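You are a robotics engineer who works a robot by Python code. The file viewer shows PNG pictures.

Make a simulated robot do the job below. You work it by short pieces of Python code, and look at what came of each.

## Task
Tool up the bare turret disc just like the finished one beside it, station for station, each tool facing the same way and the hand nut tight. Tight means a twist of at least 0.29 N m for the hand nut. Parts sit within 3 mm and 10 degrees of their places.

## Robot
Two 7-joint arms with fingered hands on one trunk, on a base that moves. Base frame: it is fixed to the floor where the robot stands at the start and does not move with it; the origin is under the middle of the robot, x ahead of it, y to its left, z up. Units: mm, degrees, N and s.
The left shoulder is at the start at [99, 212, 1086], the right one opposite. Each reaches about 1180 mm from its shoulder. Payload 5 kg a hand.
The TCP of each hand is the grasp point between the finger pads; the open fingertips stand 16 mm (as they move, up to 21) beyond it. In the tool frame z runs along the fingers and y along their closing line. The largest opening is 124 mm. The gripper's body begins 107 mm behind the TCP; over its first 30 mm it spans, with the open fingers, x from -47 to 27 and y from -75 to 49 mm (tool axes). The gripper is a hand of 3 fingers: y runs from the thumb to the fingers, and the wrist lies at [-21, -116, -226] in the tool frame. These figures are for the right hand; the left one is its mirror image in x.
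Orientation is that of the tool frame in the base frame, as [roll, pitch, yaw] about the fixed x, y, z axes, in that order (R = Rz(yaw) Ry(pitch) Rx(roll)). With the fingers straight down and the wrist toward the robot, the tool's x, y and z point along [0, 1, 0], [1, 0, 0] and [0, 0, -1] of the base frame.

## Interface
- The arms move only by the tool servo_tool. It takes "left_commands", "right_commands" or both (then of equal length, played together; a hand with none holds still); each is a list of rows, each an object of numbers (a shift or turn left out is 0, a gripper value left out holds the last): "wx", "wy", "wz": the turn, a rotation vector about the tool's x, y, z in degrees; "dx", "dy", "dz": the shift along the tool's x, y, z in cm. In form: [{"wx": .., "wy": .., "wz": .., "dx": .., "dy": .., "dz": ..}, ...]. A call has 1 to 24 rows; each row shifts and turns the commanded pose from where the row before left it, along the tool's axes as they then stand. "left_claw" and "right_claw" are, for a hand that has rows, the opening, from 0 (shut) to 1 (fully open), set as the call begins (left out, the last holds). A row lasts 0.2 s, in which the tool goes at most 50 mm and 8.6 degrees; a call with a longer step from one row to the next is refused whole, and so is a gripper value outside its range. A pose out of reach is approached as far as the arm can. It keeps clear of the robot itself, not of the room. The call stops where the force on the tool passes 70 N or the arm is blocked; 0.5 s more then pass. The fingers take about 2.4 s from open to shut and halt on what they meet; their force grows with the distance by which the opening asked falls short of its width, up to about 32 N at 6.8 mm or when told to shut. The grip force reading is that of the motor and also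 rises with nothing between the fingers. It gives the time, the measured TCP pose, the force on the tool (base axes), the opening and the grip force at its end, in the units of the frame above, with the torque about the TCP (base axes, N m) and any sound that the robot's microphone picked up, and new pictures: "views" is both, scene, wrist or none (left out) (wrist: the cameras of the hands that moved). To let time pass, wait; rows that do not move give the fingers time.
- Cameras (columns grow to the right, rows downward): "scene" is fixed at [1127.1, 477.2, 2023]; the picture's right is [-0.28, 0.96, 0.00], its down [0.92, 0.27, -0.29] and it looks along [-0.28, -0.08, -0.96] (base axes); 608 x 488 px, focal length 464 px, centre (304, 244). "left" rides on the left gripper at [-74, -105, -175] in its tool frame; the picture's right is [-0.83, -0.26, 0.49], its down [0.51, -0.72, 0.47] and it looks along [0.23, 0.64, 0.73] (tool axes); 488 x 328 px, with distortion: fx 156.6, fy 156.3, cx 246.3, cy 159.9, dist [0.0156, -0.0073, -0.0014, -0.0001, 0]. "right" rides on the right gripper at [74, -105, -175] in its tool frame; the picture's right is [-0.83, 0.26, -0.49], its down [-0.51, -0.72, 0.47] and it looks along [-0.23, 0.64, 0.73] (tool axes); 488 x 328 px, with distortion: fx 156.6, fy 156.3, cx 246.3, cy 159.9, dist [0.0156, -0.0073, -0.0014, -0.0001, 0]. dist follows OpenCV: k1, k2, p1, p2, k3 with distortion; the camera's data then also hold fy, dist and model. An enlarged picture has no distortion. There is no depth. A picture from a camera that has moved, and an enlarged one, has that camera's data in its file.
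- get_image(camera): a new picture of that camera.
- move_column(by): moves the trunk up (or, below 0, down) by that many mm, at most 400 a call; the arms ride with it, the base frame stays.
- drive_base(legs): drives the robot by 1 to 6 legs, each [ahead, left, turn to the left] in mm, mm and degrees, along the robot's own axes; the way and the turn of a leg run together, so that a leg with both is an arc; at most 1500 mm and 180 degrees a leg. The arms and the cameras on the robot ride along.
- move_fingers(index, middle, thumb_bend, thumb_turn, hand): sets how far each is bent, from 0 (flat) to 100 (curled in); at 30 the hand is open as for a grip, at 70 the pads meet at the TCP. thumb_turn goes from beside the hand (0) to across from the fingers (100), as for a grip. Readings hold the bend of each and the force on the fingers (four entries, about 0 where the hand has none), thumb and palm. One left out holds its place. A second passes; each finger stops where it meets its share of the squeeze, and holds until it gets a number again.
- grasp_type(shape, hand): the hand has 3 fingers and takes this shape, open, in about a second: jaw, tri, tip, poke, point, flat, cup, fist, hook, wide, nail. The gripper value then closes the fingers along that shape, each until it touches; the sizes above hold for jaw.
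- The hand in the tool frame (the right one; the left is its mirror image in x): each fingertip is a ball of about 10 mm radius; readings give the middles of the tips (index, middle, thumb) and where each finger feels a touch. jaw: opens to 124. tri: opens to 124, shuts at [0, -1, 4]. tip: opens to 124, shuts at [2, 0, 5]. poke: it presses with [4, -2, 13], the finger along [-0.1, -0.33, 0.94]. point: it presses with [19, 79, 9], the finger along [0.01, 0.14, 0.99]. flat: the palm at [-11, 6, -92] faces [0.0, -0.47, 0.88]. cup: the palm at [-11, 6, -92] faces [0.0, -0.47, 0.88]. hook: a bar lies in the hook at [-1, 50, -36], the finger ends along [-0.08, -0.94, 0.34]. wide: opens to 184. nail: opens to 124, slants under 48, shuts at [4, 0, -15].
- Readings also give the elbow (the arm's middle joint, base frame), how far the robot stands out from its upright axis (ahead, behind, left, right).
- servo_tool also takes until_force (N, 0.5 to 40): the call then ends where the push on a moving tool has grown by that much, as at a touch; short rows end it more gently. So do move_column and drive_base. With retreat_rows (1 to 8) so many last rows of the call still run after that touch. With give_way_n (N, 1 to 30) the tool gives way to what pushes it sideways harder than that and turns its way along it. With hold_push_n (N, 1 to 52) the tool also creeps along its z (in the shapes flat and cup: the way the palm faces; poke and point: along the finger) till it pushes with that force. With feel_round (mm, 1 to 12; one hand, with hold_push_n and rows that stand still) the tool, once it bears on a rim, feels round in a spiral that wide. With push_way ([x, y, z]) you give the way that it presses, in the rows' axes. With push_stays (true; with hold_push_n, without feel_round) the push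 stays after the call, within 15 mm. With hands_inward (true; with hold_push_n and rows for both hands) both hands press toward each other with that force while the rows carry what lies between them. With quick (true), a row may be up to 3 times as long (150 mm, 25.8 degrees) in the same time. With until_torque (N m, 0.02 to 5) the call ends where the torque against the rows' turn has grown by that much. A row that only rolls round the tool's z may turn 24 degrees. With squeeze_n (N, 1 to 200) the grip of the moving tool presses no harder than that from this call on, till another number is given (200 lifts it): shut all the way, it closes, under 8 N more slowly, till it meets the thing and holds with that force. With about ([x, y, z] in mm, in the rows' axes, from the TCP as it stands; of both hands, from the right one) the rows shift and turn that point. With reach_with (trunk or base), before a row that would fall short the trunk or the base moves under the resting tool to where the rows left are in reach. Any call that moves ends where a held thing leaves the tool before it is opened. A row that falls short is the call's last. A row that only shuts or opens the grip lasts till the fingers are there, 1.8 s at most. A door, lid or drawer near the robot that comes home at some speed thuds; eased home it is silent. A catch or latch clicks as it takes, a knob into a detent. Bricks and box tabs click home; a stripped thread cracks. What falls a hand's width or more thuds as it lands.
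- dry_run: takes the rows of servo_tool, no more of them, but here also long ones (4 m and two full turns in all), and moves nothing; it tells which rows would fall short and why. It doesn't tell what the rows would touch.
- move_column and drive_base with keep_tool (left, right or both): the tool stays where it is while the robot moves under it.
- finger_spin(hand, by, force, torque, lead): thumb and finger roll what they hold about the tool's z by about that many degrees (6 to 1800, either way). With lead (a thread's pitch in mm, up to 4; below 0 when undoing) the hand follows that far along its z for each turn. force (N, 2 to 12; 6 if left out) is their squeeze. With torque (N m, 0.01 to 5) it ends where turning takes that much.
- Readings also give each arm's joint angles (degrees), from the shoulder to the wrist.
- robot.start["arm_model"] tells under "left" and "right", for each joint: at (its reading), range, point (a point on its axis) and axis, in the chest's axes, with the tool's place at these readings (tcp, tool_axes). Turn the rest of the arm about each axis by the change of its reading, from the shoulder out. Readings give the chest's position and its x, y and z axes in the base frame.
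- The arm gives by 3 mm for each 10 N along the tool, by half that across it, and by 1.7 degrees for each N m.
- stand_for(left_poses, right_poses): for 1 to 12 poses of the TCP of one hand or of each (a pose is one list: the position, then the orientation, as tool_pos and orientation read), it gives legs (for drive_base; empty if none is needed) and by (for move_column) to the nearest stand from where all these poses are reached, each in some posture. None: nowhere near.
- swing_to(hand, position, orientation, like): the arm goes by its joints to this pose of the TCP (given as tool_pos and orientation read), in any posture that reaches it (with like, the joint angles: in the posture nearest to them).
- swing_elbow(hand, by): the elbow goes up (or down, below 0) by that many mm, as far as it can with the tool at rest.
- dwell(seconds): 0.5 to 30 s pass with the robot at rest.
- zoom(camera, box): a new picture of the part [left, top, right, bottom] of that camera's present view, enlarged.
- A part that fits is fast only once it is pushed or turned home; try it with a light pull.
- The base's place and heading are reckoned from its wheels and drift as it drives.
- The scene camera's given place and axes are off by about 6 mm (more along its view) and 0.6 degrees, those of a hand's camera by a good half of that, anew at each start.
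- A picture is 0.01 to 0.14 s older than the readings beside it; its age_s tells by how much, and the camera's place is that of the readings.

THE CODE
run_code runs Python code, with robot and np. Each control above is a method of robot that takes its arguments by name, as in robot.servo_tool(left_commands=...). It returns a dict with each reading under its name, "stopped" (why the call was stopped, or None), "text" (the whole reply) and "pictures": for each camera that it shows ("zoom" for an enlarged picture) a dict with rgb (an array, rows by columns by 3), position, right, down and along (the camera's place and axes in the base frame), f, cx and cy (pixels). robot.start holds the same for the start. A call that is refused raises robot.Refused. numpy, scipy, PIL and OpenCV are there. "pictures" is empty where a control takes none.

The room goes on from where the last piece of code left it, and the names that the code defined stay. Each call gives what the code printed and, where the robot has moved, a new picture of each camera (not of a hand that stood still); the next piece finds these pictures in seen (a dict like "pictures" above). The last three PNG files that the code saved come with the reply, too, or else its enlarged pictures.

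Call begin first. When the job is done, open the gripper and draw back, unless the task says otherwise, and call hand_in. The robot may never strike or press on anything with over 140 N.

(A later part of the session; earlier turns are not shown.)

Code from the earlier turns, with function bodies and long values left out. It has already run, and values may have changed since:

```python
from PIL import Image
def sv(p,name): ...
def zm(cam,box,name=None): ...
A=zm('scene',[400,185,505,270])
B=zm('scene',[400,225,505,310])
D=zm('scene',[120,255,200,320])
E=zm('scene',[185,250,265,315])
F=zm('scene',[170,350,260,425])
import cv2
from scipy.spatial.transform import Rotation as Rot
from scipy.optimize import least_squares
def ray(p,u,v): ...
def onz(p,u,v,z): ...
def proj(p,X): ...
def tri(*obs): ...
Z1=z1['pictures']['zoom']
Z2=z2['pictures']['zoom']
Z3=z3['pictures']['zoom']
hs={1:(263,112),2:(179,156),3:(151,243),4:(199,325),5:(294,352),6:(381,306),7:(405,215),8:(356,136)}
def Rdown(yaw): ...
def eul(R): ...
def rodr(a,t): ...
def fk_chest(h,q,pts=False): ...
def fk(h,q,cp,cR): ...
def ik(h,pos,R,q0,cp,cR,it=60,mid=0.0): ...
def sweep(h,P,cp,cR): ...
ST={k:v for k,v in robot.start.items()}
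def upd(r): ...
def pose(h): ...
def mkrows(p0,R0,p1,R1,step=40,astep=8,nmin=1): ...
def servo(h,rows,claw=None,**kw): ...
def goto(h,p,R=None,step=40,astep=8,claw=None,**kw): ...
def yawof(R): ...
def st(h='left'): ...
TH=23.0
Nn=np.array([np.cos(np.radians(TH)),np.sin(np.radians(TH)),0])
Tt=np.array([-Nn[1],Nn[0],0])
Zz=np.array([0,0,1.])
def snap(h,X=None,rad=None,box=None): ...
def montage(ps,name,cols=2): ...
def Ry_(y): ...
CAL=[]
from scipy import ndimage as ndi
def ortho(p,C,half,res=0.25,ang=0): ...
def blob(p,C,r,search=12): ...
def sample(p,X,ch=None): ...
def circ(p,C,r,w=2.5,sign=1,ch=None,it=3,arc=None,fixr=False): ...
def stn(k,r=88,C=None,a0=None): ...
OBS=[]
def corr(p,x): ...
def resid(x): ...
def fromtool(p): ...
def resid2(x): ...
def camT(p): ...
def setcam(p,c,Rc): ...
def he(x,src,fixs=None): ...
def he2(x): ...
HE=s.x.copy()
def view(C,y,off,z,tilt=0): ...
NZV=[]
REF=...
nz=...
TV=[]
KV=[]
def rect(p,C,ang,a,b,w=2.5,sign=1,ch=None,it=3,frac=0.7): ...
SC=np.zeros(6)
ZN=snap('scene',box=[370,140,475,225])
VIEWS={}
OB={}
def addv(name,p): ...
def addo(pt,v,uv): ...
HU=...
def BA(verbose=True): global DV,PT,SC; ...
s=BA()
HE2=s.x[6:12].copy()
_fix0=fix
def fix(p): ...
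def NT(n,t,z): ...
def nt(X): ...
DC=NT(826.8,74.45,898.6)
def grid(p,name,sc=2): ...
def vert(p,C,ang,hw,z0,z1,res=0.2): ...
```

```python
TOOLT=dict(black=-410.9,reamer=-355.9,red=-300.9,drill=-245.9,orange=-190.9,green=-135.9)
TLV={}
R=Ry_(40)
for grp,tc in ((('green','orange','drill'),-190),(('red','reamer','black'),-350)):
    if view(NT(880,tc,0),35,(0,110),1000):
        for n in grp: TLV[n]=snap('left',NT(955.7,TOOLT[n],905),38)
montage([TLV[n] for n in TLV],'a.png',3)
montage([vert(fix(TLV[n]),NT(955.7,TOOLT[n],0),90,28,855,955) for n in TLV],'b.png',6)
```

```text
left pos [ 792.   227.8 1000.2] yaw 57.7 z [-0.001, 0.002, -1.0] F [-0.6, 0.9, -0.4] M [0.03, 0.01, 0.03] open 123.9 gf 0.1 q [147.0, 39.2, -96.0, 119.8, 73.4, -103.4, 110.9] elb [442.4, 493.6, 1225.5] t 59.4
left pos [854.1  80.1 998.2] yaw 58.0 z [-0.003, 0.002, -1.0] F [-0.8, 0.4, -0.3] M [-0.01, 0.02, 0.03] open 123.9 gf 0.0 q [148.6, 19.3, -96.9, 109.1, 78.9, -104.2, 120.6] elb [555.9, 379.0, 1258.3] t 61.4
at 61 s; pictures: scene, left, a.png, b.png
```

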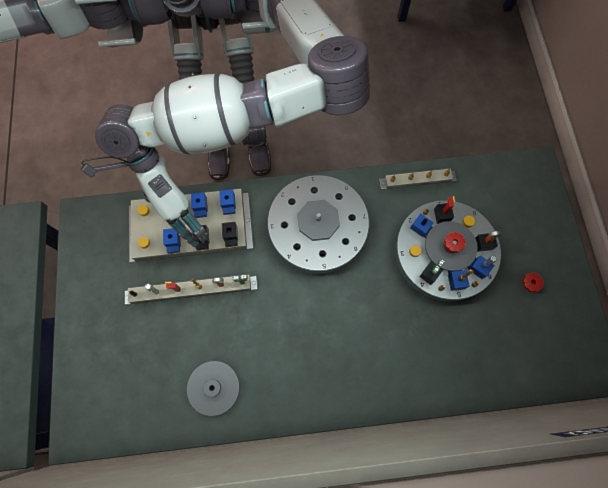

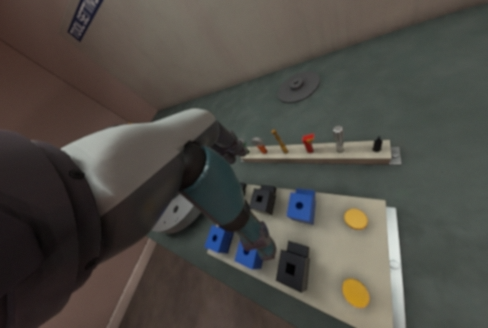

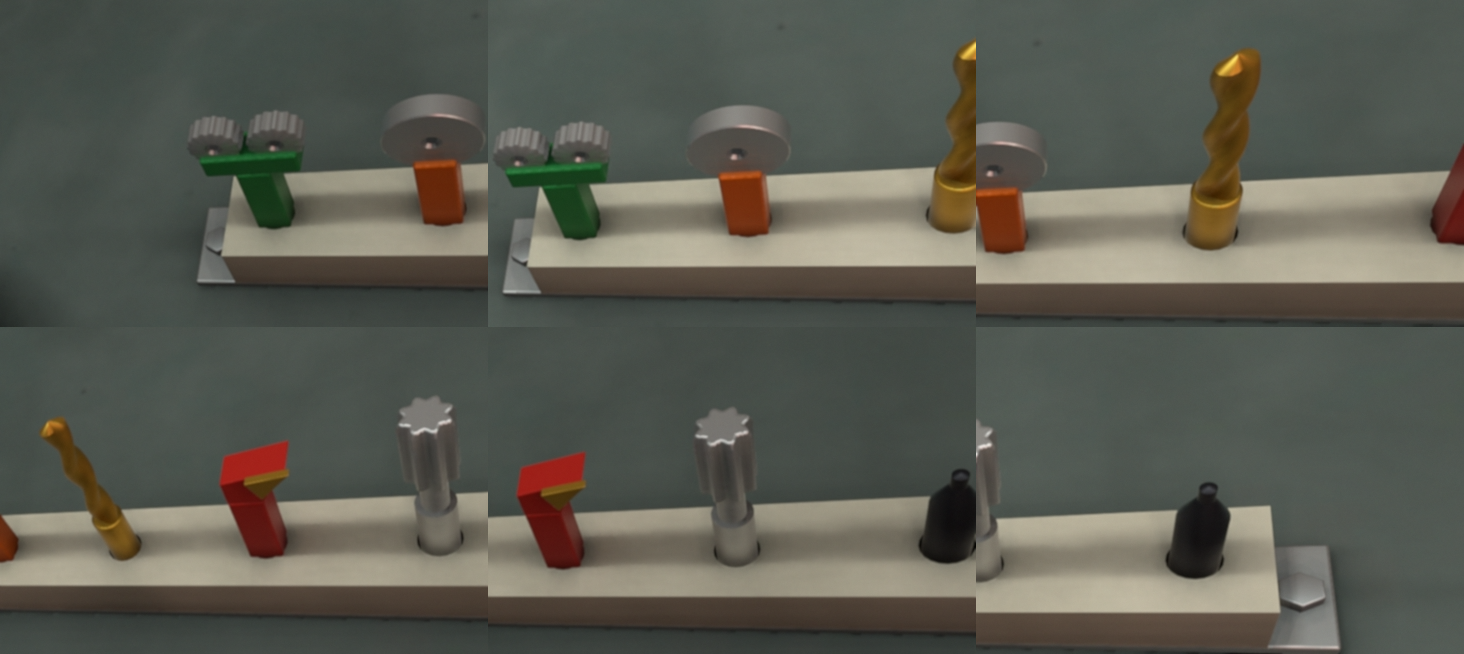

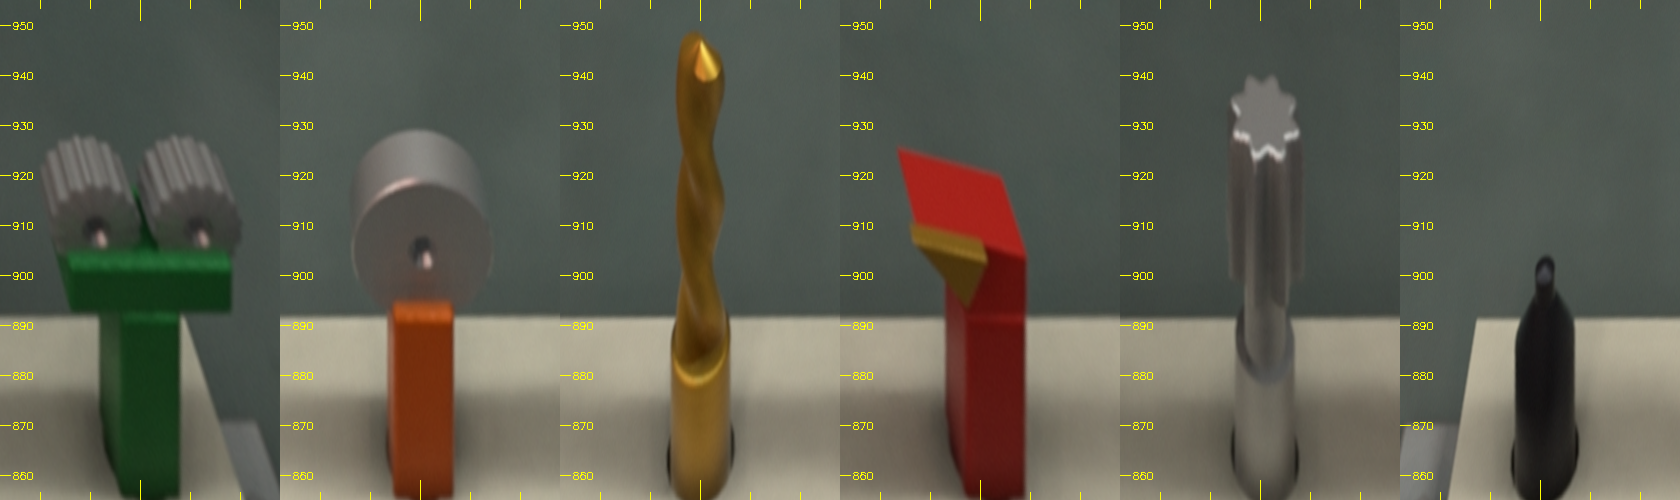

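```python
goto('left',NT(800,-100,1100),Ry_(0));st()
Z0=[dict(dx=0.,dy=0.,dz=0.)]
def tips(h='left'): print(ST[h+'_shape'],'open',ST[h+'_opening'],'gf',ST[h+'_gripper_force'],'tips',ST[h+'_fingertips'],'bend',ST[h+'_bend'],'ff',ST[h+'_finger forces'])
ims=[]
for sh in ('jaw','tri','tip','nail'):
    upd(robot.grasp_type(shape=sh,hand='left'));tips()
    for c in (0.4,0.2,0.1):
        servo('left',Z0*3,c);tips()
        if c!=0.2: ims.append(snap('left',box=[190,110,310,230]))
montage(ims,'m.png',4)
print(ST['text'])
```

```text
left pos [ 774.9  219.2 1101.7] yaw 23.2 z [0.003, 0.003, -1.0] F [0.0, 0.2, 0.0] M [0.01, 0.0, 0.03] open 123.9 gf 0.1 q [150.9, 47.3, -86.1, 120.3, 79.9, -90.1, 73.2] elb [374.8, 522.6, 1231.6] t 63.6
jaw open 123.9 gf 0.0 tips [[-9.5, 70.7, 4.1], [15.9, 72.3, 5.3], [-0.2, -72.3, 1.9]] bend [30.0, 30.0, 30.0, 97.0] ff [0.0, 0.1, 0.1, 0.0, 0.0, 0.1]
jaw open 47.5 gf 0.1 tips [[-8.4, 34.1, 5.2], [16.4, 34.9, 4.8], [-1.0, -34.8, 3.9]] bend [54.0, 54.0, 56.0, 100.0] ff [0.0, 0.1, 0.0, 0.0, 0.1, 0.1]
jaw open 22.3 gf 0.2 tips [[-8.0, 20.5, 4.9], [15.2, 21.9, 5.2], [0.5, -21.6, 4.1]] bend [62.0, 62.0, 63.0, 100.0] ff [0.1, 0.0, 0.0, 0.0, 0.0, 0.0]
jaw open 11.0 gf 0.1 tips [[-7.8, 15.3, 5.4], [15.4, 16.4, 4.1], [0.3, -17.2, 3.9]] bend [66.0, 66.0, 67.0, 100.0] ff [0.0, 0.1, 0.0, 0.1, 0.1, 0.0]
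tri open 116.4 gf 0.1 tips [[-11.2, 69.1, 4.6], [13.0, 67.4, 6.4], [-1.1, -69.8, 2.9]] bend [32.0, 32.0, 34.0, 98.0] ff [0.1, 0.1, 0.1, 0.1, 0.0, 0.0]
tri open 46.8 gf 0.1 tips [[-12.7, 34.1, 5.1], [11.6, 33.1, 5.3], [-0.1, -35.0, 4.2]] bend [54.0, 54.0, 56.0, 100.0] ff [0.0, 0.0, 0.0, 0.0, 0.0, 0.0]
tri open 23.5 gf 0.1 tips [[-12.9, 21.9, 5.2], [13.5, 22.3, 4.6], [-0.1, -22.7, 2.9]] bend [61.0, 62.0, 62.0, 100.0] ff [0.0, 0.0, 0.0, 0.0, 0.0, 0.0]
tri open 13.1 gf 0.1 tips [[-13.4, 15.0, 4.9], [12.3, 15.7, 4.7], [-0.4, -17.4, 3.3]] bend [66.0, 66.0, 66.0, 100.0] ff [0.0, 0.0, 0.0, 0.1, 0.1, 0.0]
tip open 116.0 gf 0.0 tips [[-1.2, 68.1, 4.1], [12.9, -5.4, -51.8], [-0.4, -69.8, 3.0]] bend [31.0, 91.0, 33.0, 99.0] ff [0.1, 0.0, 0.0, 0.0, 0.1, 0.0]
tip open 47.4 gf 0.0 tips [[-0.7, 33.8, 5.1], [12.9, -4.1, -57.2], [-0.6, -35.9, 2.3]] bend [53.0, 93.0, 55.0, 100.0] ff [0.1, 0.1, 0.0, 0.1, 0.1, 0.0]
tip open 21.9 gf 0.0 tips [[-2.4, 21.8, 6.6], [12.9, -4.1, -57.2], [0.1, -22.3, 4.2]] bend [61.0, 93.0, 63.0, 100.0] ff [0.0, 0.0, 0.1, 0.0, 0.1, 0.0]
tip open 13.0 gf 0.0 tips [[-2.2, 16.3, 5.3], [12.9, -4.1, -57.2], [0.1, -16.9, 3.8]] bend [65.0, 93.0, 67.0, 100.0] ff [0.0, 0.0, 0.0, 0.1, 0.0, 0.0]
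nail open 117.8 gf 0.0 tips [[-0.3, 71.4, 3.0], [12.9, -4.1, -57.2], [-0.5, -70.7, 1.4]] bend [30.0, 93.0, 34.0, 97.0] ff [0.0, 0.1, 0.0, 0.0, 0.0, 0.0]
nail open 50.0 gf 0.1 tips [[-2.9, 35.8, -14.1], [12.9, -4.1, -57.2], [-2.4, -34.8, -14.7]] bend [62.0, 93.0, 44.0, 100.0] ff [0.0, 0.0, 0.0, 0.1, 0.0, 0.1]
nail open 25.8 gf 0.0 tips [[-5.6, 22.3, -16.0], [13.5, -3.6, -55.4], [-2.8, -24.6, -16.6]] bend [72.0, 93.0, 50.0, 100.0] ff [0.0, 0.1, 0.1, 0.0, 0.0, 0.1]
nail open 12.0 gf 0.1 tips [[-6.2, 16.1, -13.9], [12.6, -3.8, -57.4], [-3.2, -17.3, -16.9]] bend [73.0, 93.0, 50.0, 100.0] ff [0.1, 0.1, 0.0, 0.0, 0.0, 0.0]
time_s: 88.2
left_tool_pos: [776.4, 219.0, 1101.6]
left_orientation: [179.8, -0.1, 113.2]
left_wrist_force: [0.2, -0.5, -0.4]
left_mean force: [0.07, 0.0, -0.02]
left_moment: [-0.01, -0.01, 0.01]
left_opening: 12.0
left_gripper_force: 0.1
left_shape: nail
left_bend: [73.0, 93.0, 50.0, 100.0]
left_finger forces: [0.1, 0.1, 0.0, 0.0, 0.0, 0.0]
left_fingertips: [[-6.2, 16.1, -13.9], [12.6, -3.8, -57.4], [-3.2, -17.3, -16.9]]
left_joint angles: [150.9, 47.1, -86.1, 120.2, 79.8, -90.1, 73.3]
left_elbow: [377.1, 519.4, 1232.6]
right_tool_pos: [955.7, -344.5, 1201.7]
right_orientation: [-179.9, 0.0, 112.7]
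right_wrist_force: [-0.4, 0.3, 1.9]
right_mean force: [-0.14, -0.02, -0.05]
right_moment: [0.03, 0.0, 0.01]
right_opening: 123.8
right_gripper_force: 0.0
right_shape: jaw
right_bend: [30.0, 30.0, 30.0, 97.0]
right_finger forces: [0.1, 0.1, 0.1, 0.0, 0.0, 0.1]
right_fingertips: [[8.5, 70.7, 3.9], [-16.2, 71.7, 5.0], [-0.3, -72.5, 1.6]]
right_joint angles: [132.8, 77.0, -51.1, 107.1, 86.4, -100.6, 27.4]
right_elbow: [666.9, -669.1, 1126.5]
left joints allow a turn about the tool's z of: [220.0, -110.0]
trunk travel left (down, up): [-276.0, 288.0]
robot x, y, heading: [198.4, -134.5, 22.4]
stands out: [741.0, 297.0, 616.0, 756.0]
chest position: [275.5, -105.2, 1097.6]
chest axes: [[0.7449, 0.31, -0.5908], [-0.3843, 0.9232, 0.0], [0.5455, 0.227, 0.8068]]
at 88 s; pictures: scene, left, m.png
```

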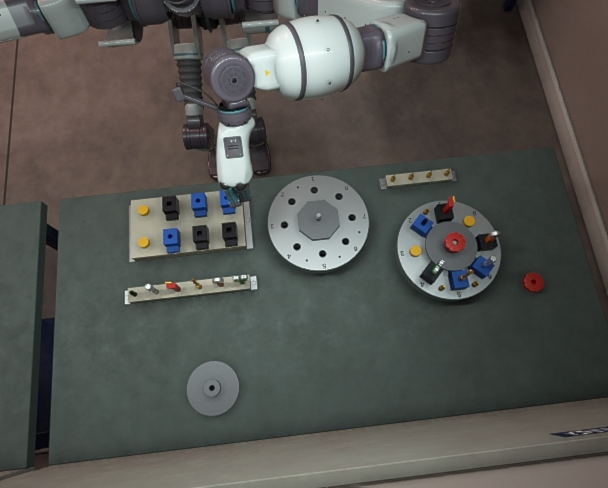

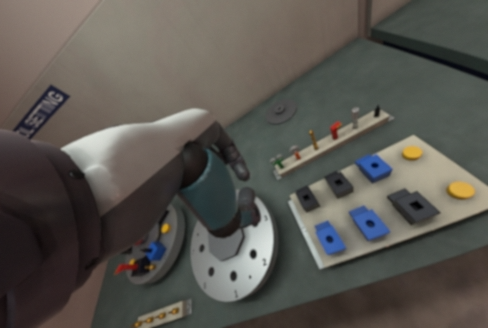

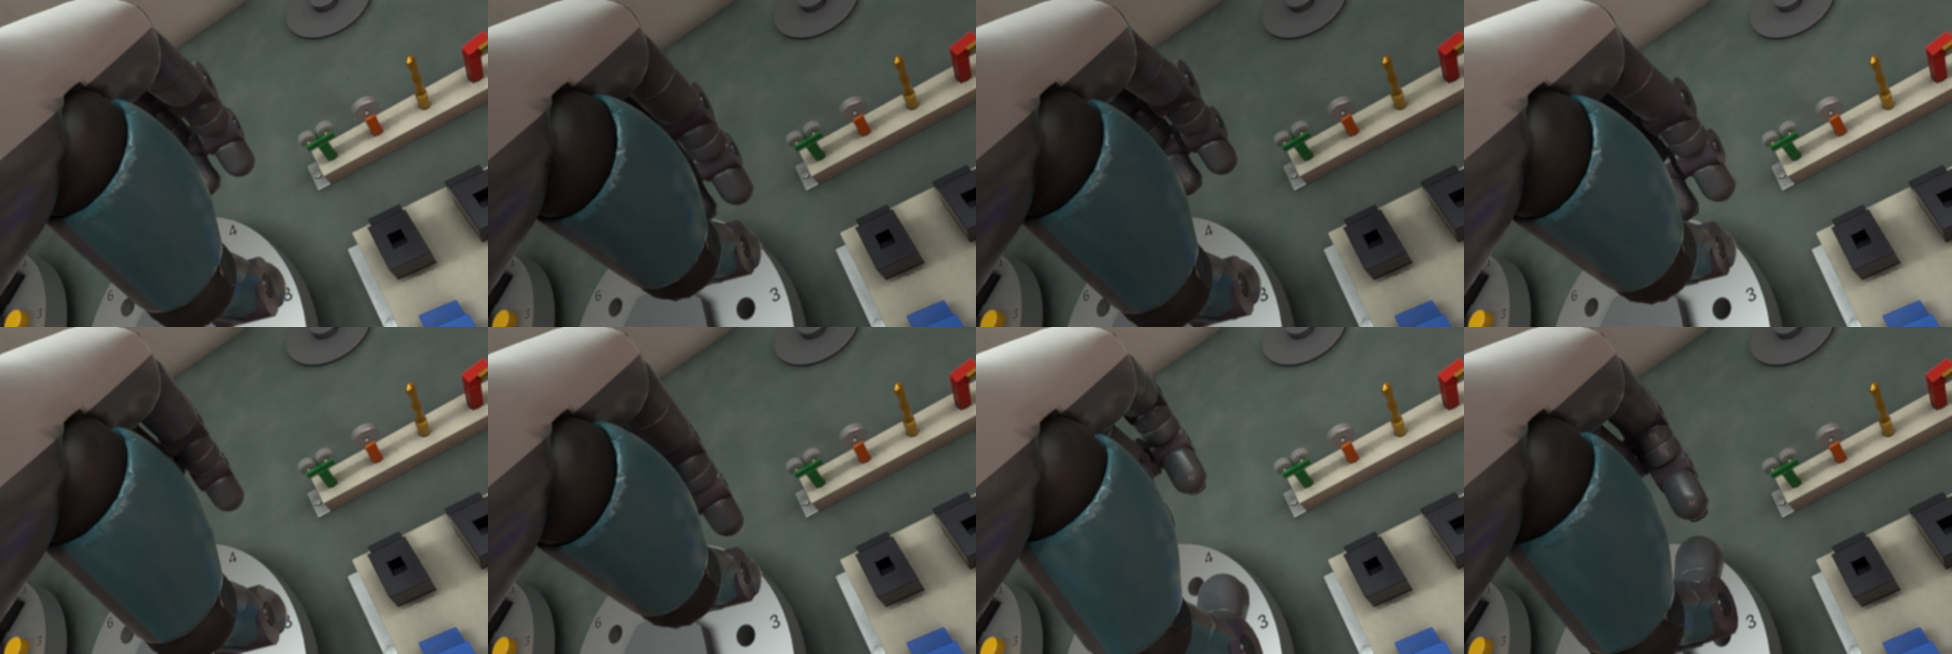

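```python
upd(robot.grasp_type(shape='jaw',hand='left'))
PV=[]
for y,off,z in [(10,(70,90),1000),(-30,(-10,150),1000)]:
    if view(NT(780,-380,0),y,off,z): PV.append([snap('left',NT(n,-380.2,880),25) for n in (736.6,826.4)])
montage(PV[0]+PV[1],'a.png')
YC=[1,1,-2.]
for i,n in enumerate((736.6,826.4)):
    ob=[]
    for p in (PV[0][i],PV[1][i],Z3):
        q=fix(p);C_,r,e=circ(q,NT(n,-380.2,884),13,3,sign=-1);print(nt(C_),r,e);ob.append((q,*proj(q,C_)))
    X,e=tri(*ob);print(nt(X),e)
for a in (0.5,3.5,4.5,5.5):
    out=[]
    for p in [Z2]+[CAL[i] for i in (0,2,3,6,8,9)]:
        q=fix(p);C_=blob(q,stn(1+a,113,DC,203),3,6);C_,r,e=circ(q,C_,3,1.2);d=nt(C_)-nt(DC);out.append([np.hypot(d[0],d[1]),(np.degrees(np.arctan2(d[1],d[0]))-180)%360,r])
    print(a,np.median(out,0),np.std(out,0))
im=[vert(fix(REF[9]),nt(np.zeros(3))+tri((fix(REF[1]),345,118),(fix(REF[9]),394,189),(fix(ZN),336,395))[0],110,20,860,930)]
print(nt(tri((fix(REF[1]),345,118),(fix(REF[9]),394,189),(fix(ZN),336,395))[0]))
montage(im,'b.png',1)
```

```text
left pos [ 873.6   70.2 1000.1] yaw 33.1 z [0.0, -0.004, -1.0] F [-1.0, -0.4, 0.4] M [-0.01, -0.01, -0.01] open 123.6 gf 0.1 q [144.6, 23.7, -92.4, 111.5, 70.8, -93.2, 97.1] elb [543.8, 411.0, 1226.5] t 92.1
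left pos [ 875.7  103.7 1000.8] yaw -7.2 z [-0.001, 0.005, -1.0] F [0.0, -0.1, -0.1] M [0.02, 0.01, 0.02] open 123.6 gf 0.0 q [141.0, 35.2, -89.6, 112.0, 76.2, -69.5, 51.8] elb [476.3, 476.6, 1188.9] t 94.3
[ 736.41 -380.22  884.  ] 13.058453550260769 0.015548705645449523
[ 736.5  -380.99  884.  ] 13.042958097087876 0.01800025756925283
[ 735.82 -380.82  884.  ] 13.493323978120989 0.22614654803894307
[ 736.44 -380.25  885.59] [0.1, 0.1, 0.1]
[ 827.16 -380.34  884.  ] 13.044000123273907 0.021577036699817143
[ 827.19 -381.18  884.  ] 12.995467778275211 0.04043723537777755
[ 825.81 -381.06  884.  ] 13.539173692249896 0.1754916545097096
[ 826.5  -380.32  886.01] [0.1, 0.1, 0.1]
0.5 [108.82  22.35   2.9 ] [0.33 0.28 0.16]
3.5 [108.79 157.45   2.47] [0.39 0.16 0.28]
4.5 [108.84 202.45   2.59] [0.26 0.25 0.22]
5.5 [108.89 247.53   2.57] [0.3  0.2  0.24]
[837.14 353.   928.83]
at 94 s; pictures: scene, left, a.png, b.png
```

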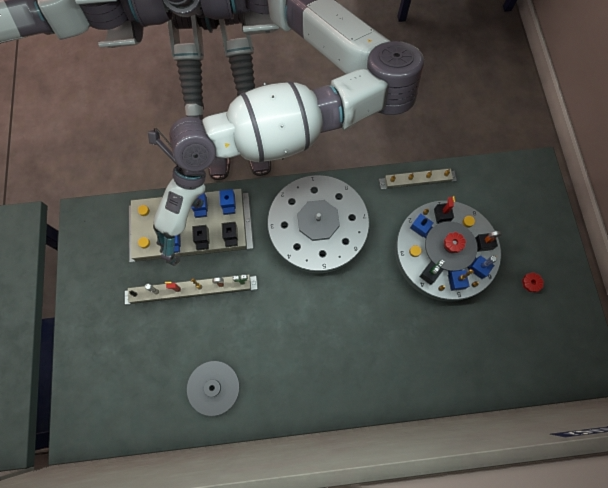

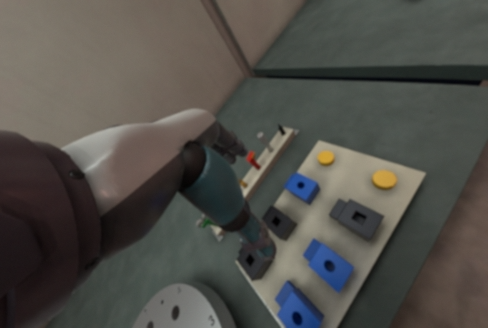

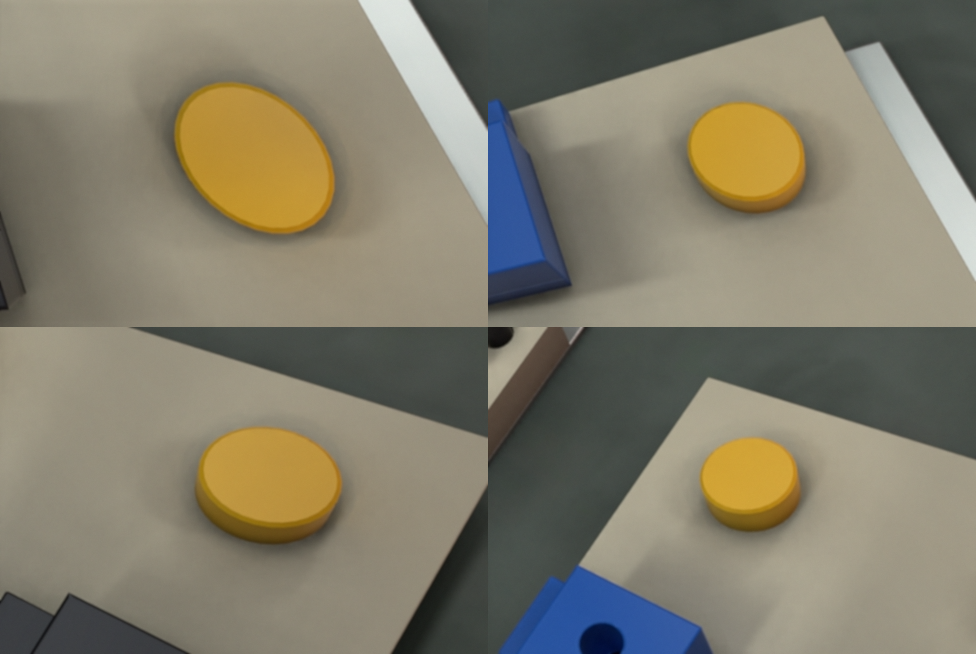

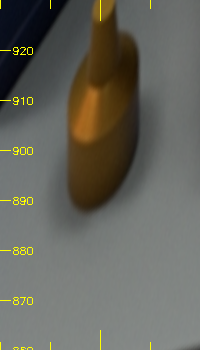

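```python
def safe(h,P,R,**kw):
    p0,R0=pose(h);d=robot.dry_run(**{h+'_commands':mkrows(p0,R0,np.array(P,float),R,100,20)})
    if not d['text'].startswith('every'):
        print(d['text'][:500]);return False
    r=goto(h,P,R,**kw);return not r['stopped']
safe('left',NT(850,-100,1150),Ry_(0))
Rh=np.array([-Zz,Nn,-Tt]).T
ims=[]
if safe('left',NT(1000,-20,1280),Rh):
    st()
    for sh in ('tri','tip','nail'):
        upd(robot.grasp_type(shape=sh,hand='left'))
        for c in (0.32,0.11):
            servo('left',Z0*3,c);tips()
            p,R=pose('left');q=fix(snap('scene',p-R[:,2]*25,60))
            gy=np.arange(-60,60,0.25);gz=np.arange(-90,25,0.25)
            X=p+gy[None,:,None]*R[:,1]+gz[:,None,None]*R[:,2]+R[:,0]*(-5)
            uv=proj(q,X).astype(np.float32);im=cv2.remap(q['rgb'],uv[...,0],uv[...,1],cv2.INTER_CUBIC).copy()
            for v in range(-80,25,10): cv2.line(im,(236,(v+90)*4),(244,(v+90)*4),(255,255,0));cv2.putText(im,str(v),(0,(v+90)*4),0,0.35,(255,255,0))
            for u in range(-50,60,10): cv2.line(im,((u+60)*4,356),((u+60)*4,364),(255,255,0))
            ims.append(im)
    montage([ims[i] for i in (0,2,4,1,3,5)],'m.png',3)
```

```text
left pos [ 927.2  374.9 1279. ] yaw 22.9 z [0.389, -0.921, -0.005] F [0.0, 0.4, 0.3] M [0.04, 0.01, 0.01] open 123.6 gf 0.0 q [119.1, 55.7, -57.7, 89.0, 126.5, -33.7, 53.6] elb [335.9, 558.5, 1068.3] t 99.4
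tri open 38.4 gf 0.1 tips [[-13.4, 29.3, 4.8], [12.4, 30.1, 4.7], [-0.4, -30.1, 4.2]] bend [57.0, 57.0, 58.0, 100.0] ff [0.1, 0.0, 0.0, 0.1, 0.1, 0.0]
tri open 14.7 gf 0.1 tips [[-12.2, 15.9, 4.9], [11.9, 16.0, 4.6], [0.1, -17.5, 2.5]] bend [66.0, 66.0, 65.0, 100.0] ff [0.0, 0.1, 0.1, 0.0, 0.0, 0.0]
tip open 37.0 gf 0.1 tips [[-0.6, 29.2, 5.7], [13.8, -4.1, -57.0], [-0.2, -31.7, 4.5]] bend [56.0, 93.0, 58.0, 100.0] ff [0.1, 0.0, 0.0, 0.0, 0.1, 0.1]
tip open 14.0 gf 0.1 tips [[-3.6, 16.7, 4.4], [13.8, -4.1, -57.0], [0.0, -18.0, 3.5]] bend [65.0, 93.0, 66.0, 100.0] ff [0.1, 0.0, 0.1, 0.0, 0.0, 0.0]
nail open 39.7 gf 0.0 tips [[-3.8, 29.9, -13.9], [12.9, -4.6, -56.8], [-3.0, -29.8, -16.8]] bend [68.0, 93.0, 50.0, 100.0] ff [0.0, 0.0, 0.0, 0.1, 0.0, 0.0]
nail open 12.5 gf 0.2 tips [[-5.7, 16.6, -14.3], [12.9, -4.6, -56.8], [-3.0, -18.7, -16.4]] bend [73.0, 93.0, 50.0, 100.0] ff [0.0, 0.1, 0.1, 0.0, 0.0, 0.0]
at 114 s; pictures: scene, left, m.png
```

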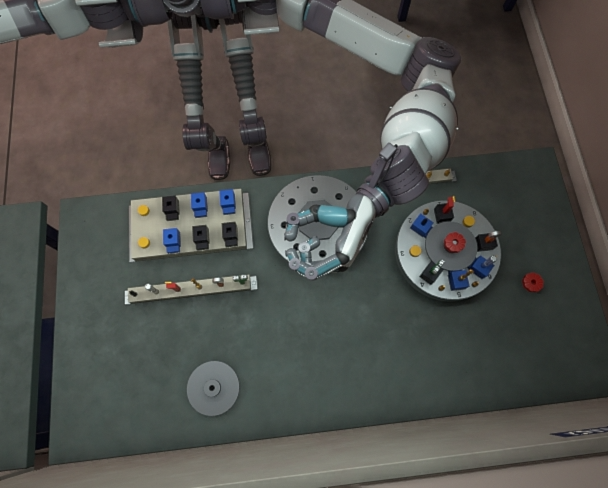

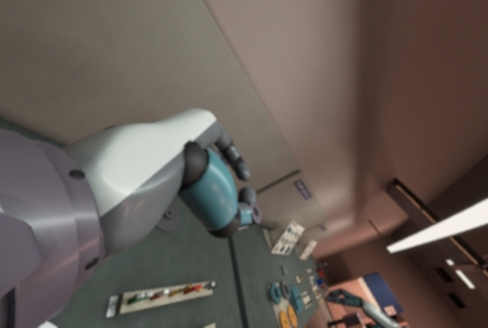

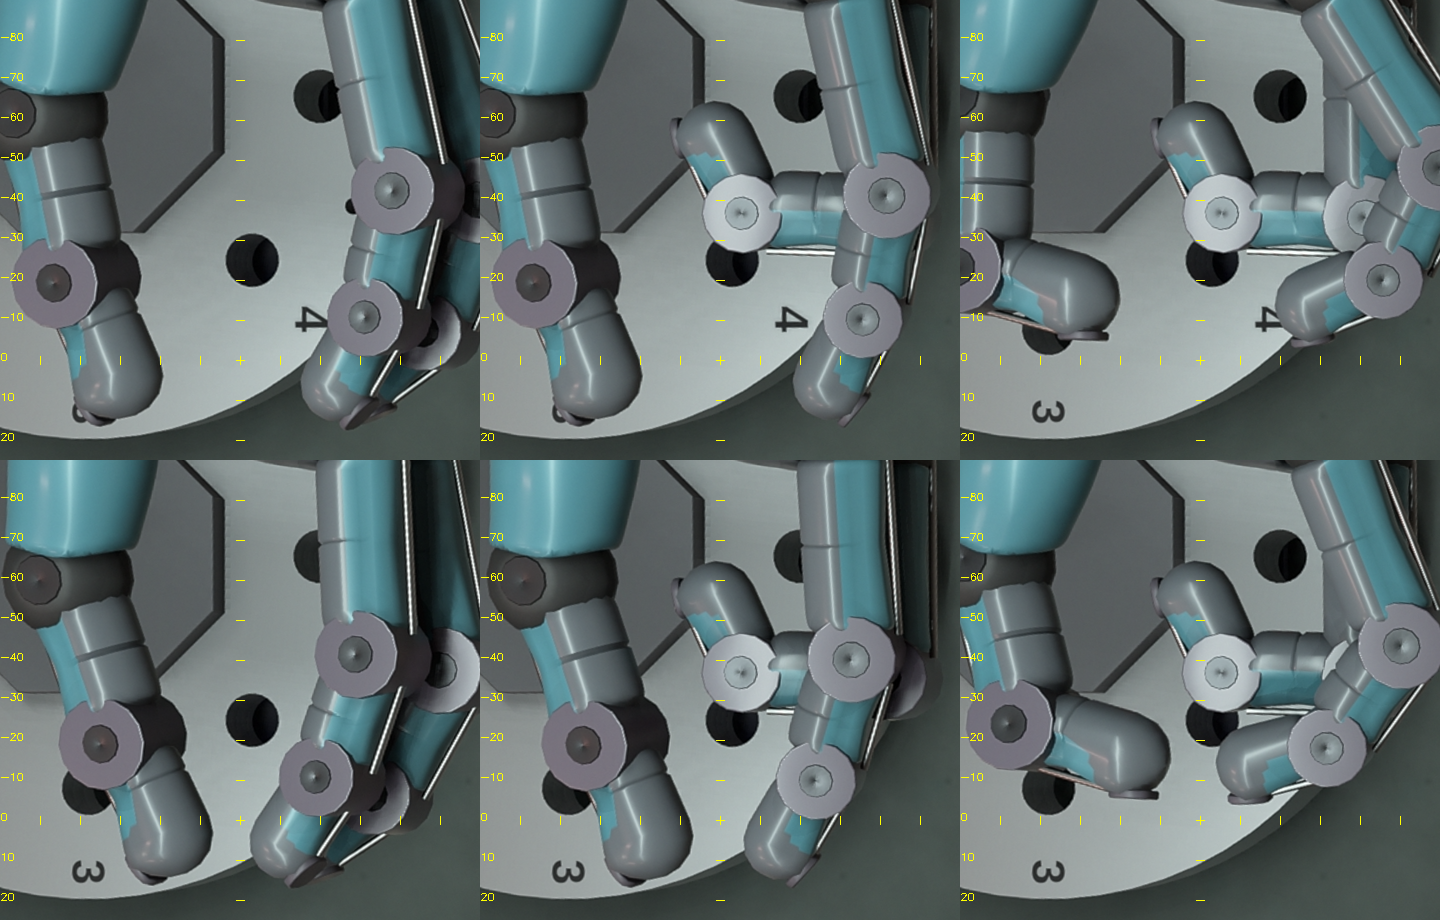

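```python
upd(robot.grasp_type(shape='tri',hand='left'))
safe('left',NT(800,0,1150),Ry_(0));st()
def drawcyl(p,C,rz,sc=2,col=(0,255,0)):
    q=fix(p);im=cv2.resize(p['rgb'],None,fx=sc,fy=sc,interpolation=cv2.INTER_CUBIC).copy()
    for r,z in rz:
        a=np.linspace(0,2*np.pi,37);uv=proj(q,np.c_[C[0]+r*np.cos(a),C[1]+r*np.sin(a),z+0*a])
        for u,v in uv: cv2.circle(im,(int(round((u+.5)*sc-.5)),int(round((v+.5)*sc-.5))),1,col,-1)
    return im
def side(p,C,r,z0,z1):
    """vertical picture through the near generator of a cylinder, so heights read true at the middle column"""
    q=fix(p);d=q['position']-C;d[2]=0;d/=np.linalg.norm(d)
    return vert(q,C+d*r,np.degrees(np.arctan2(d@Tt,d@Nn))+90,16,z0,z1,0.1)
ims=[side(PV[1][1],NT(826.5,-380.3,0),13,860,905),side(PV[1][0],NT(736.5,-380.3,0),13,860,905)]
view(NT(717,300,0),40,(170,90),1000)
NS=[snap('left',NT(717.3,294.6+50*k,872),20) for k in (0,1)]
ims+=[side(NS[0],NT(717.3,294.6,0),7,850,895),side(NS[1],NT(717.3,344.5,0),7,850,895)]
montage(ims,'a.png',4);montage(NS,'b.png')
```

```text
left pos [ 737.7  310.1 1150.4] yaw 23.2 z [0.01, 0.003, -1.0] F [0.2, -0.7, -0.2] M [0.02, 0.02, 0.01] open 117.4 gf 0.1 q [149.0, 56.9, -79.2, 118.3, 82.3, -92.7, 61.0] elb [305.0, 552.1, 1210.8] t 117.9
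left pos [ 541.2  748.8 1001.1] yaw 62.6 z [-0.009, -0.009, -1.0] F [0.5, 0.3, -0.3] M [-0.01, 0.03, -0.01] open 117.4 gf 0.0 q [129.9, 89.5, -78.0, 102.1, 64.9, -83.1, 50.7] elb [60.3, 553.9, 1103.5] t 121.8
at 122 s; pictures: scene, left, a.png, b.png
```

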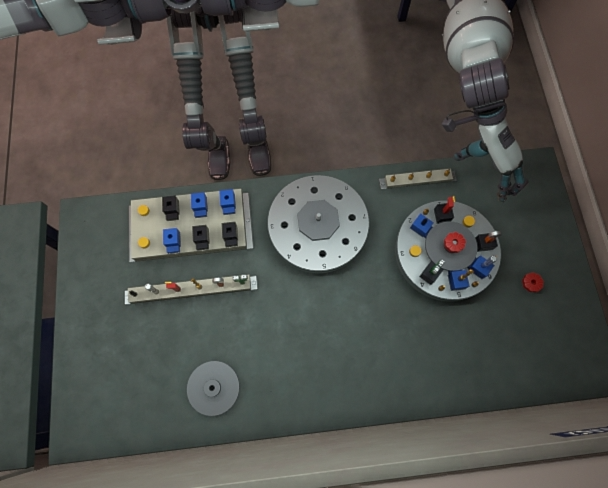

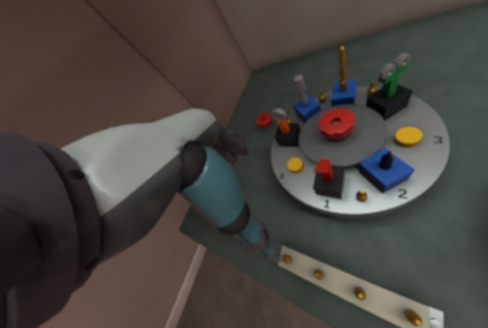

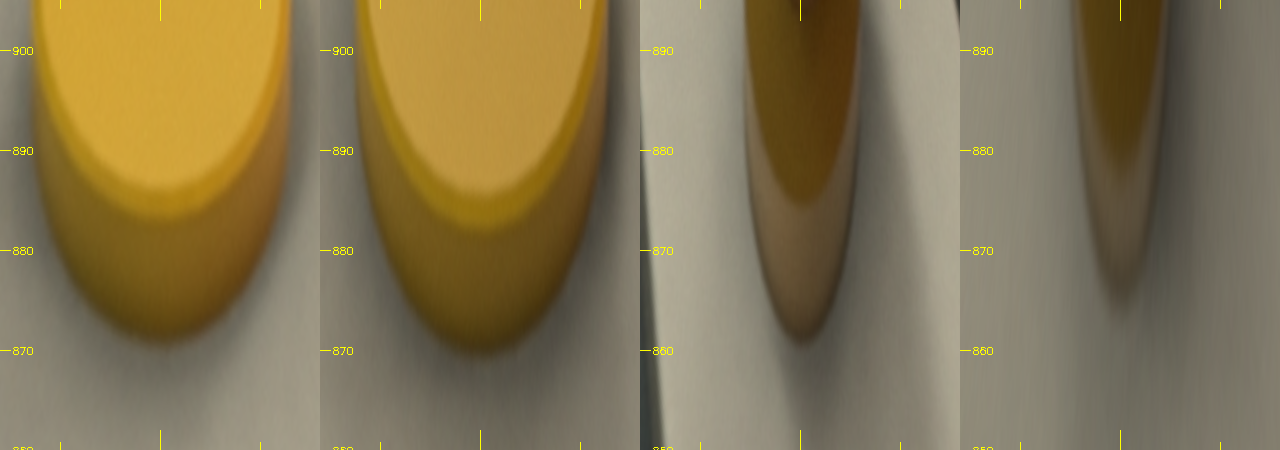

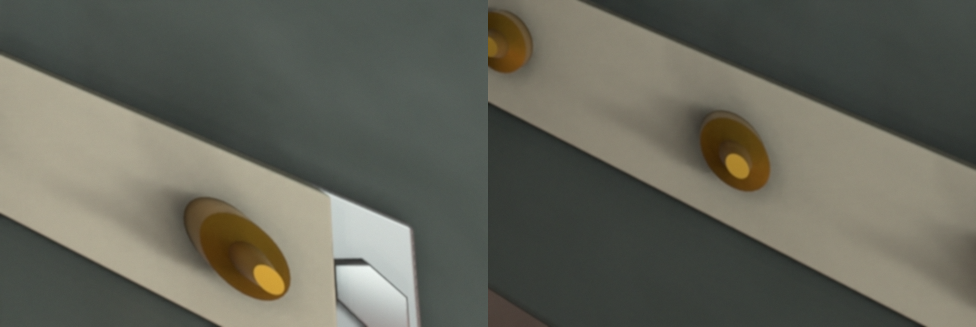

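```python
def perr(P,R,h='left'):
    p,R0=pose(h);return np.array(P)-p,np.degrees(Rot.from_matrix(R@R0.T).as_rotvec())
def fine(P,R,h='left',tol=0.45,n=3):
    for i in range(n):
        e,a=perr(P,R,h)
        if np.abs(e).max()<tol and np.abs(a).max()<0.25:break
        goto(h,P,R)
    return perr(P,R,h)
def wrow(d,h='left',w=(0,0,0)):
    R=pose(h)[1];v=R.T@np.array(d,float)/10;w=R.T@np.array(w,float)
    return dict(dx=float(v[0]),dy=float(v[1]),dz=float(v[2]),wx=float(w[0]),wy=float(w[1]),wz=float(w[2]))
def zrows(dz,step):
    n=max(1,int(np.ceil(abs(dz)/step)));return [dict(dz=float(-dz/n/10))]*n   # along the tool axis; dz>0 is up
def mf(h='left',t=0.6):
    r=upd(robot.dwell(seconds=t));return np.array(r[h+'_mean force'])
def stt(h='left'):
    p,R=pose(h);F=np.array(ST[h+'_wrist_force'])
    print('ntz',nt(p),'yaw %.1f'%(yawof(R)-TH),'tilt',np.degrees(nt(R[:,2])[:2]),'F',nt(F),'M',nt(np.array(ST[h+'_moment'])),'open',ST[h+'_opening'],'gf',ST[h+'_gripper_force'],'t',ST['time_s'])
def up(z,step=30,h='left'):
    p,R=pose(h);return goto(h,[p[0],p[1],z],R,step=step)
up(1080)
P=stn(1.5+1,112,DC,203);P[2]=1080
safe('left',P,Ry_(0),claw=0.1);P[2]=925;goto('left',P,Ry_(0));print(fine(P,Ry_(0)));stt();print(mf())
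r=servo('left',zrows(-16,1),until_force=2.);print(r['text']);stt();print(mf());tips()
servo('left',zrows(0.5,1));print(mf());stt()
servo('left',zrows(0.5,1));print(mf());stt()
servo('left',zrows(20,10));stt()
```

```text
(array([ 3.06,  0.69, -0.3 ]), array([ 0.29,  0.34, -0.  ]))
ntz [780.85 -28.47 925.3 ] yaw 0.0 tilt [ 0.2 -0.4] F [0.37 0.61 0.2 ] M [-0.01 -0.01  0.03] open 14.5 gf 0.1 t 132.1
[-0.03 -0.44  0.28]
STOPPED: stopped in row 12 (left hand): the force on the tool changed by as much as was asked; the commanded pose now lies on the row's line, as far along as the tool got
time_s: 135.6
left_tool_pos: [730.8, 279.4, 917.4]
left_orientation: [179.8, 0.4, 113.0]
left_wrist_force: [-0.4, 0.7, 2.1]
left_moment: [-0.04, 0.02, 0.0]
left_opening: 11.9
left_gripper_force: 0.0
left_shape: tri
left_bend: [66.0, 66.0, 67.0, 100.0]
left_finger forces: [0.0, 0.0, 0.0, 0.0, 1.8, 0.0]
left_fingertips: [[-11.5, 15.6, 5.1], [11.9, 15.4, 3.8], [-0.2, -17.4, 3.3]]
left_touch: [-, -, [-4.5, -20.9, 16.6]]
left_joint angles: [123.0, 59.7, -77.6, 132.1, 59.9, -86.3, 71.7]
left_elbow: [306.0, 566.8, 1074.0]
right_tool_pos: [954.5, -344.1, 1202.8]
right_orientation: [-179.9, 0.0, 112.7]
right_wrist_force: [0.4, 0.7, -0.3]
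right_moment: [-0.05, 0.0, 0.01]
right_opening: 123.8
right_gripper_force: 0.1
right_shape: jaw
right_bend: [30.0, 30.0, 30.0, 97.0]
right_finger forces: [0.0, 0.0, 0.0, 0.0, 0.0, 0.0]
right_fingertips: [[8.5, 70.7, 3.9], [-16.2, 71.7, 5.0], [-0.3, -72.5, 1.6]]
right_joint angles: [129.8, 76.3, -47.2, 107.0, 85.7, -101.8, 27.3]
right_elbow: [671.7, -664.0, 1117.9]
left joints allow a turn about the tool's z of: [240.0, -100.0]
trunk travel left (down, up): [-273.0, 291.0]
robot x, y, heading: [198.4, -134.5, 22.4]
stands out: [719.0, 298.0, 687.0, 755.0]
chest position: [274.7, -104.5, 1095.3]
chest axes: [[0.7444, 0.3099, -0.5915], [-0.3843, 0.9232, 0.0], [0.5461, 0.2273, 0.8063]]
stopped in row 12 (left hand): the force on the tool changed by as much as was asked; the commanded pose now lies on the row's line, as far along as the tool got
ntz [781.88 -28.36 917.4 ] yaw 0.0 tilt [ 0.2 -0.4] F [-0.09  0.8   2.1 ] M [-0.03  0.03  0.  ] open 11.9 gf 0.0 t 135.6
[-0.16 -0.08  1.74]
tri open 12.4 gf 0.0 tips [[-11.5, 15.6, 5.1], [11.9, 15.4, 3.8], [-0.2, -17.4, 3.3]] bend [66.0, 66.0, 67.0, 100.0] ff [0.1, 0.1, 0.0, 0.0, 1.7, 0.0]
[-0.47  0.19  0.58]
ntz [781.97 -28.4  917.3 ] yaw 0.0 tilt [ 0.2 -0.4] F [0.  0.  0.5] M [-0.01 -0.02 -0.01] open 13.2 gf 0.1 t 137.4
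[ 0.09 -0.13  0.53]
ntz [781.97 -28.4  917.4 ] yaw 0.0 tilt [ 0.2 -0.4] F [0.16 0.37 1.2 ] M [ 0.01 -0.04  0.01] open 13.2 gf 0.0 t 138.2
ntz [782.44 -29.58 936.9 ] yaw 0.0 tilt [ 0.2 -0.4] F [ 0.17 -0.62 -1.  ] M [-0.01  0.   -0.01] open 13.2 gf 0.0 t 139.0
at 139 s; pictures: scene, left
```

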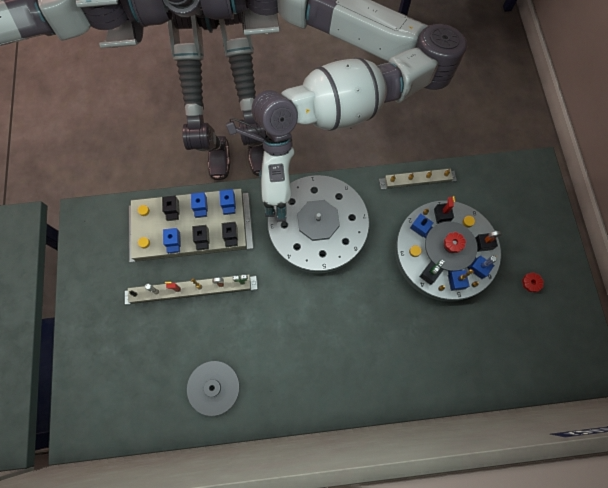

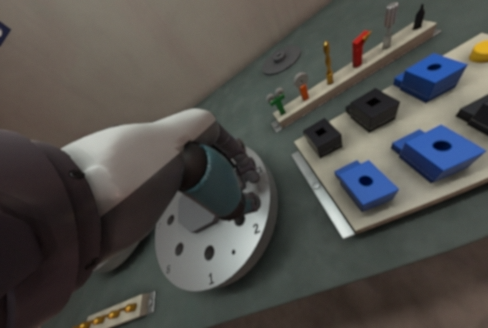

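```python
def camp():
    w=dict(robot.get_image(camera='left')['pictures']['left']);p,R=pose('left')
    return np.array(w['position'])-R@np.array([-74,-105,-175.])
servo('left',zrows(30,10))
p0=pose('left')[0];c0=camp();cum=np.zeros(3)
for d in [(0,0,0),(1,0,0),(1,0,0),(1,0,0),(1,0,0),(0,0,0),(-1,0,0),(-1,0,0),(-1,0,0),(-1,0,0),(0,1,0),(0,1,0),(0,1,0),(0,-1,0),(0,-1,0),(0,-1,0),(10,0,0),(-10,0,0),(0,10,0),(0,-10,0),(0,0,10),(0,0,-10)]:
    cum+=d;servo('left',[wrow(NT(*d))]);a=nt(pose('left')[0]-p0)-cum;t=ST['time_s'];c=nt(camp()-c0)-cum
    upd(robot.dwell(seconds=1));print(d,'err',a,'cam',c,'after dwell',nt(pose('left')[0]-p0)-cum,ST['left_orientation'],t)
```

```text
(0, 0, 0) err [ 0.17  0.15 -0.4 ] cam [-0.04  0.1  -0.48] after dwell [0.22 0.78 0.9 ] [179.8, 0.4, 113.0] 140.1
(1, 0, 0) err [1.22 1.12 0.1 ] cam [-0.72  1.38  0.12] after dwell [1.14 0.94 0.1 ] [179.8, 0.4, 113.0] 141.6
(1, 0, 0) err [ 0.93  0.5  -0.5 ] cam [-0.49  1.73 -0.78] after dwell [ 0.8   0.44 -0.6 ] [179.8, 0.4, 113.0] 143.1
(1, 0, 0) err [ 0.44  0.93 -0.4 ] cam [0.66 1.14 1.12] after dwell [ 0.31  0.88 -0.5 ] [179.8, 0.4, 113.0] 144.6
(1, 0, 0) err [ 0.84  0.66 -0.9 ] cam [-0.64  0.94  0.02] after dwell [ 0.71  0.61 -1.  ] [179.8, 0.4, 113.0] 146.0
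(0, 0, 0) err [ 0.8   0.57 -1.  ] cam [-0.78  0.89  0.02] after dwell [ 0.8   0.57 -1.  ] [179.8, 0.4, 113.0] 147.3
(-1, 0, 0) err [ 0.39  0.3  -0.7 ] cam [-0.11  1.9   0.12] after dwell [ 0.52  0.35 -0.8 ] [179.8, 0.4, 113.0] 148.8
(-1, 0, 0) err [ 0.41  1.58 -0.9 ] cam [-0.88  1.57 -0.48] after dwell [ 0.54  1.64 -1.  ] [179.8, 0.4, 113.0] 150.4
(-1, 0, 0) err [-0.07  0.91  0.3 ] cam [-0.94  2.13 -0.38] after dwell [0.06 0.96 0.3 ] [179.8, 0.4, 113.0] 152.0
(-1, 0, 0) err [ 0.55 -0.23  0.2 ] cam [-1.21  1.23 -0.46] after dwell [ 0.59 -0.14  0.1 ] [179.8, 0.4, 113.0] 153.7
(0, 1, 0) err [ 1.43 -0.19  0.8 ] cam [-0.91  0.13 -0.18] after dwell [ 1.65 -0.18  0.8 ] [179.8, 0.4, 113.0] 155.6
(0, 1, 0) err [ 1.07 -0.5   0.3 ] cam [-0.46  1.22 -0.38] after dwell [ 1.12 -0.63  0.2 ] [179.8, 0.4, 113.0] 157.1
(0, 1, 0) err [-0.17 -0.32  0.5 ] cam [-0.95  1.62  0.02] after dwell [-0.07 -0.36  0.5 ] [179.8, 0.4, 113.0] 158.5
(0, -1, 0) err [-0.07  0.64  0.5 ] cam [-0.99  2.53  0.02] after dwell [ 1.16  0.98 -0.2 ] [179.8, 0.4, 113.0] 159.8
(0, -1, 0) err [ 1.16  1.98 -0.2 ] cam [-0.71  2.65  0.52] after dwell [ 1.16  1.98 -0.2 ] [179.8, 0.4, 113.0] 161.1
(0, -1, 0) err [ 1.7   1.45 -0.7 ] cam [-0.37  1.11  0.42] after dwell [ 1.7   1.45 -0.6 ] [179.8, 0.4, 113.0] 162.9
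(10, 0, 0) err [1.22 1.1  0.1 ] cam [-1.18  1.02 -0.78] after dwell [1.45 1.12 0.  ] [179.8, 0.4, 113.0] 164.7
(-10, 0, 0) err [ 1.35 -0.14  1.  ] cam [-0.33  1.01  0.4 ] after dwell [ 1.05 -0.34 -0.1 ] [179.8, 0.4, 113.0] 166.3
(0, 10, 0) err [-0.02  0.44 -0.4 ] cam [-0.37  1.11 -0.58] after dwell [-0.02  0.44 -0.2 ] [179.8, 0.4, 113.0] 168.1
(0, -10, 0) err [1.55 0.32 0.2 ] cam [-0.74  0.81  0.84] after dwell [1.55 0.32 0.2 ] [179.8, 0.4, 113.0] 169.8
(0, 0, 10) err [ 0.86  0.5  -0.3 ] cam [ 0.39  0.16 -0.1 ] after dwell [ 0.69  0.36 -0.6 ] [179.8, 0.4, 113.0] 171.4
(0, 0, -10) err [0.93 0.91 0.1 ] cam [ 0.7   1.85 -0.68] after dwell [0.93 0.91 0.6 ] [179.8, 0.4, 113.0] 173.0
at 174 s; pictures: scene, left
```

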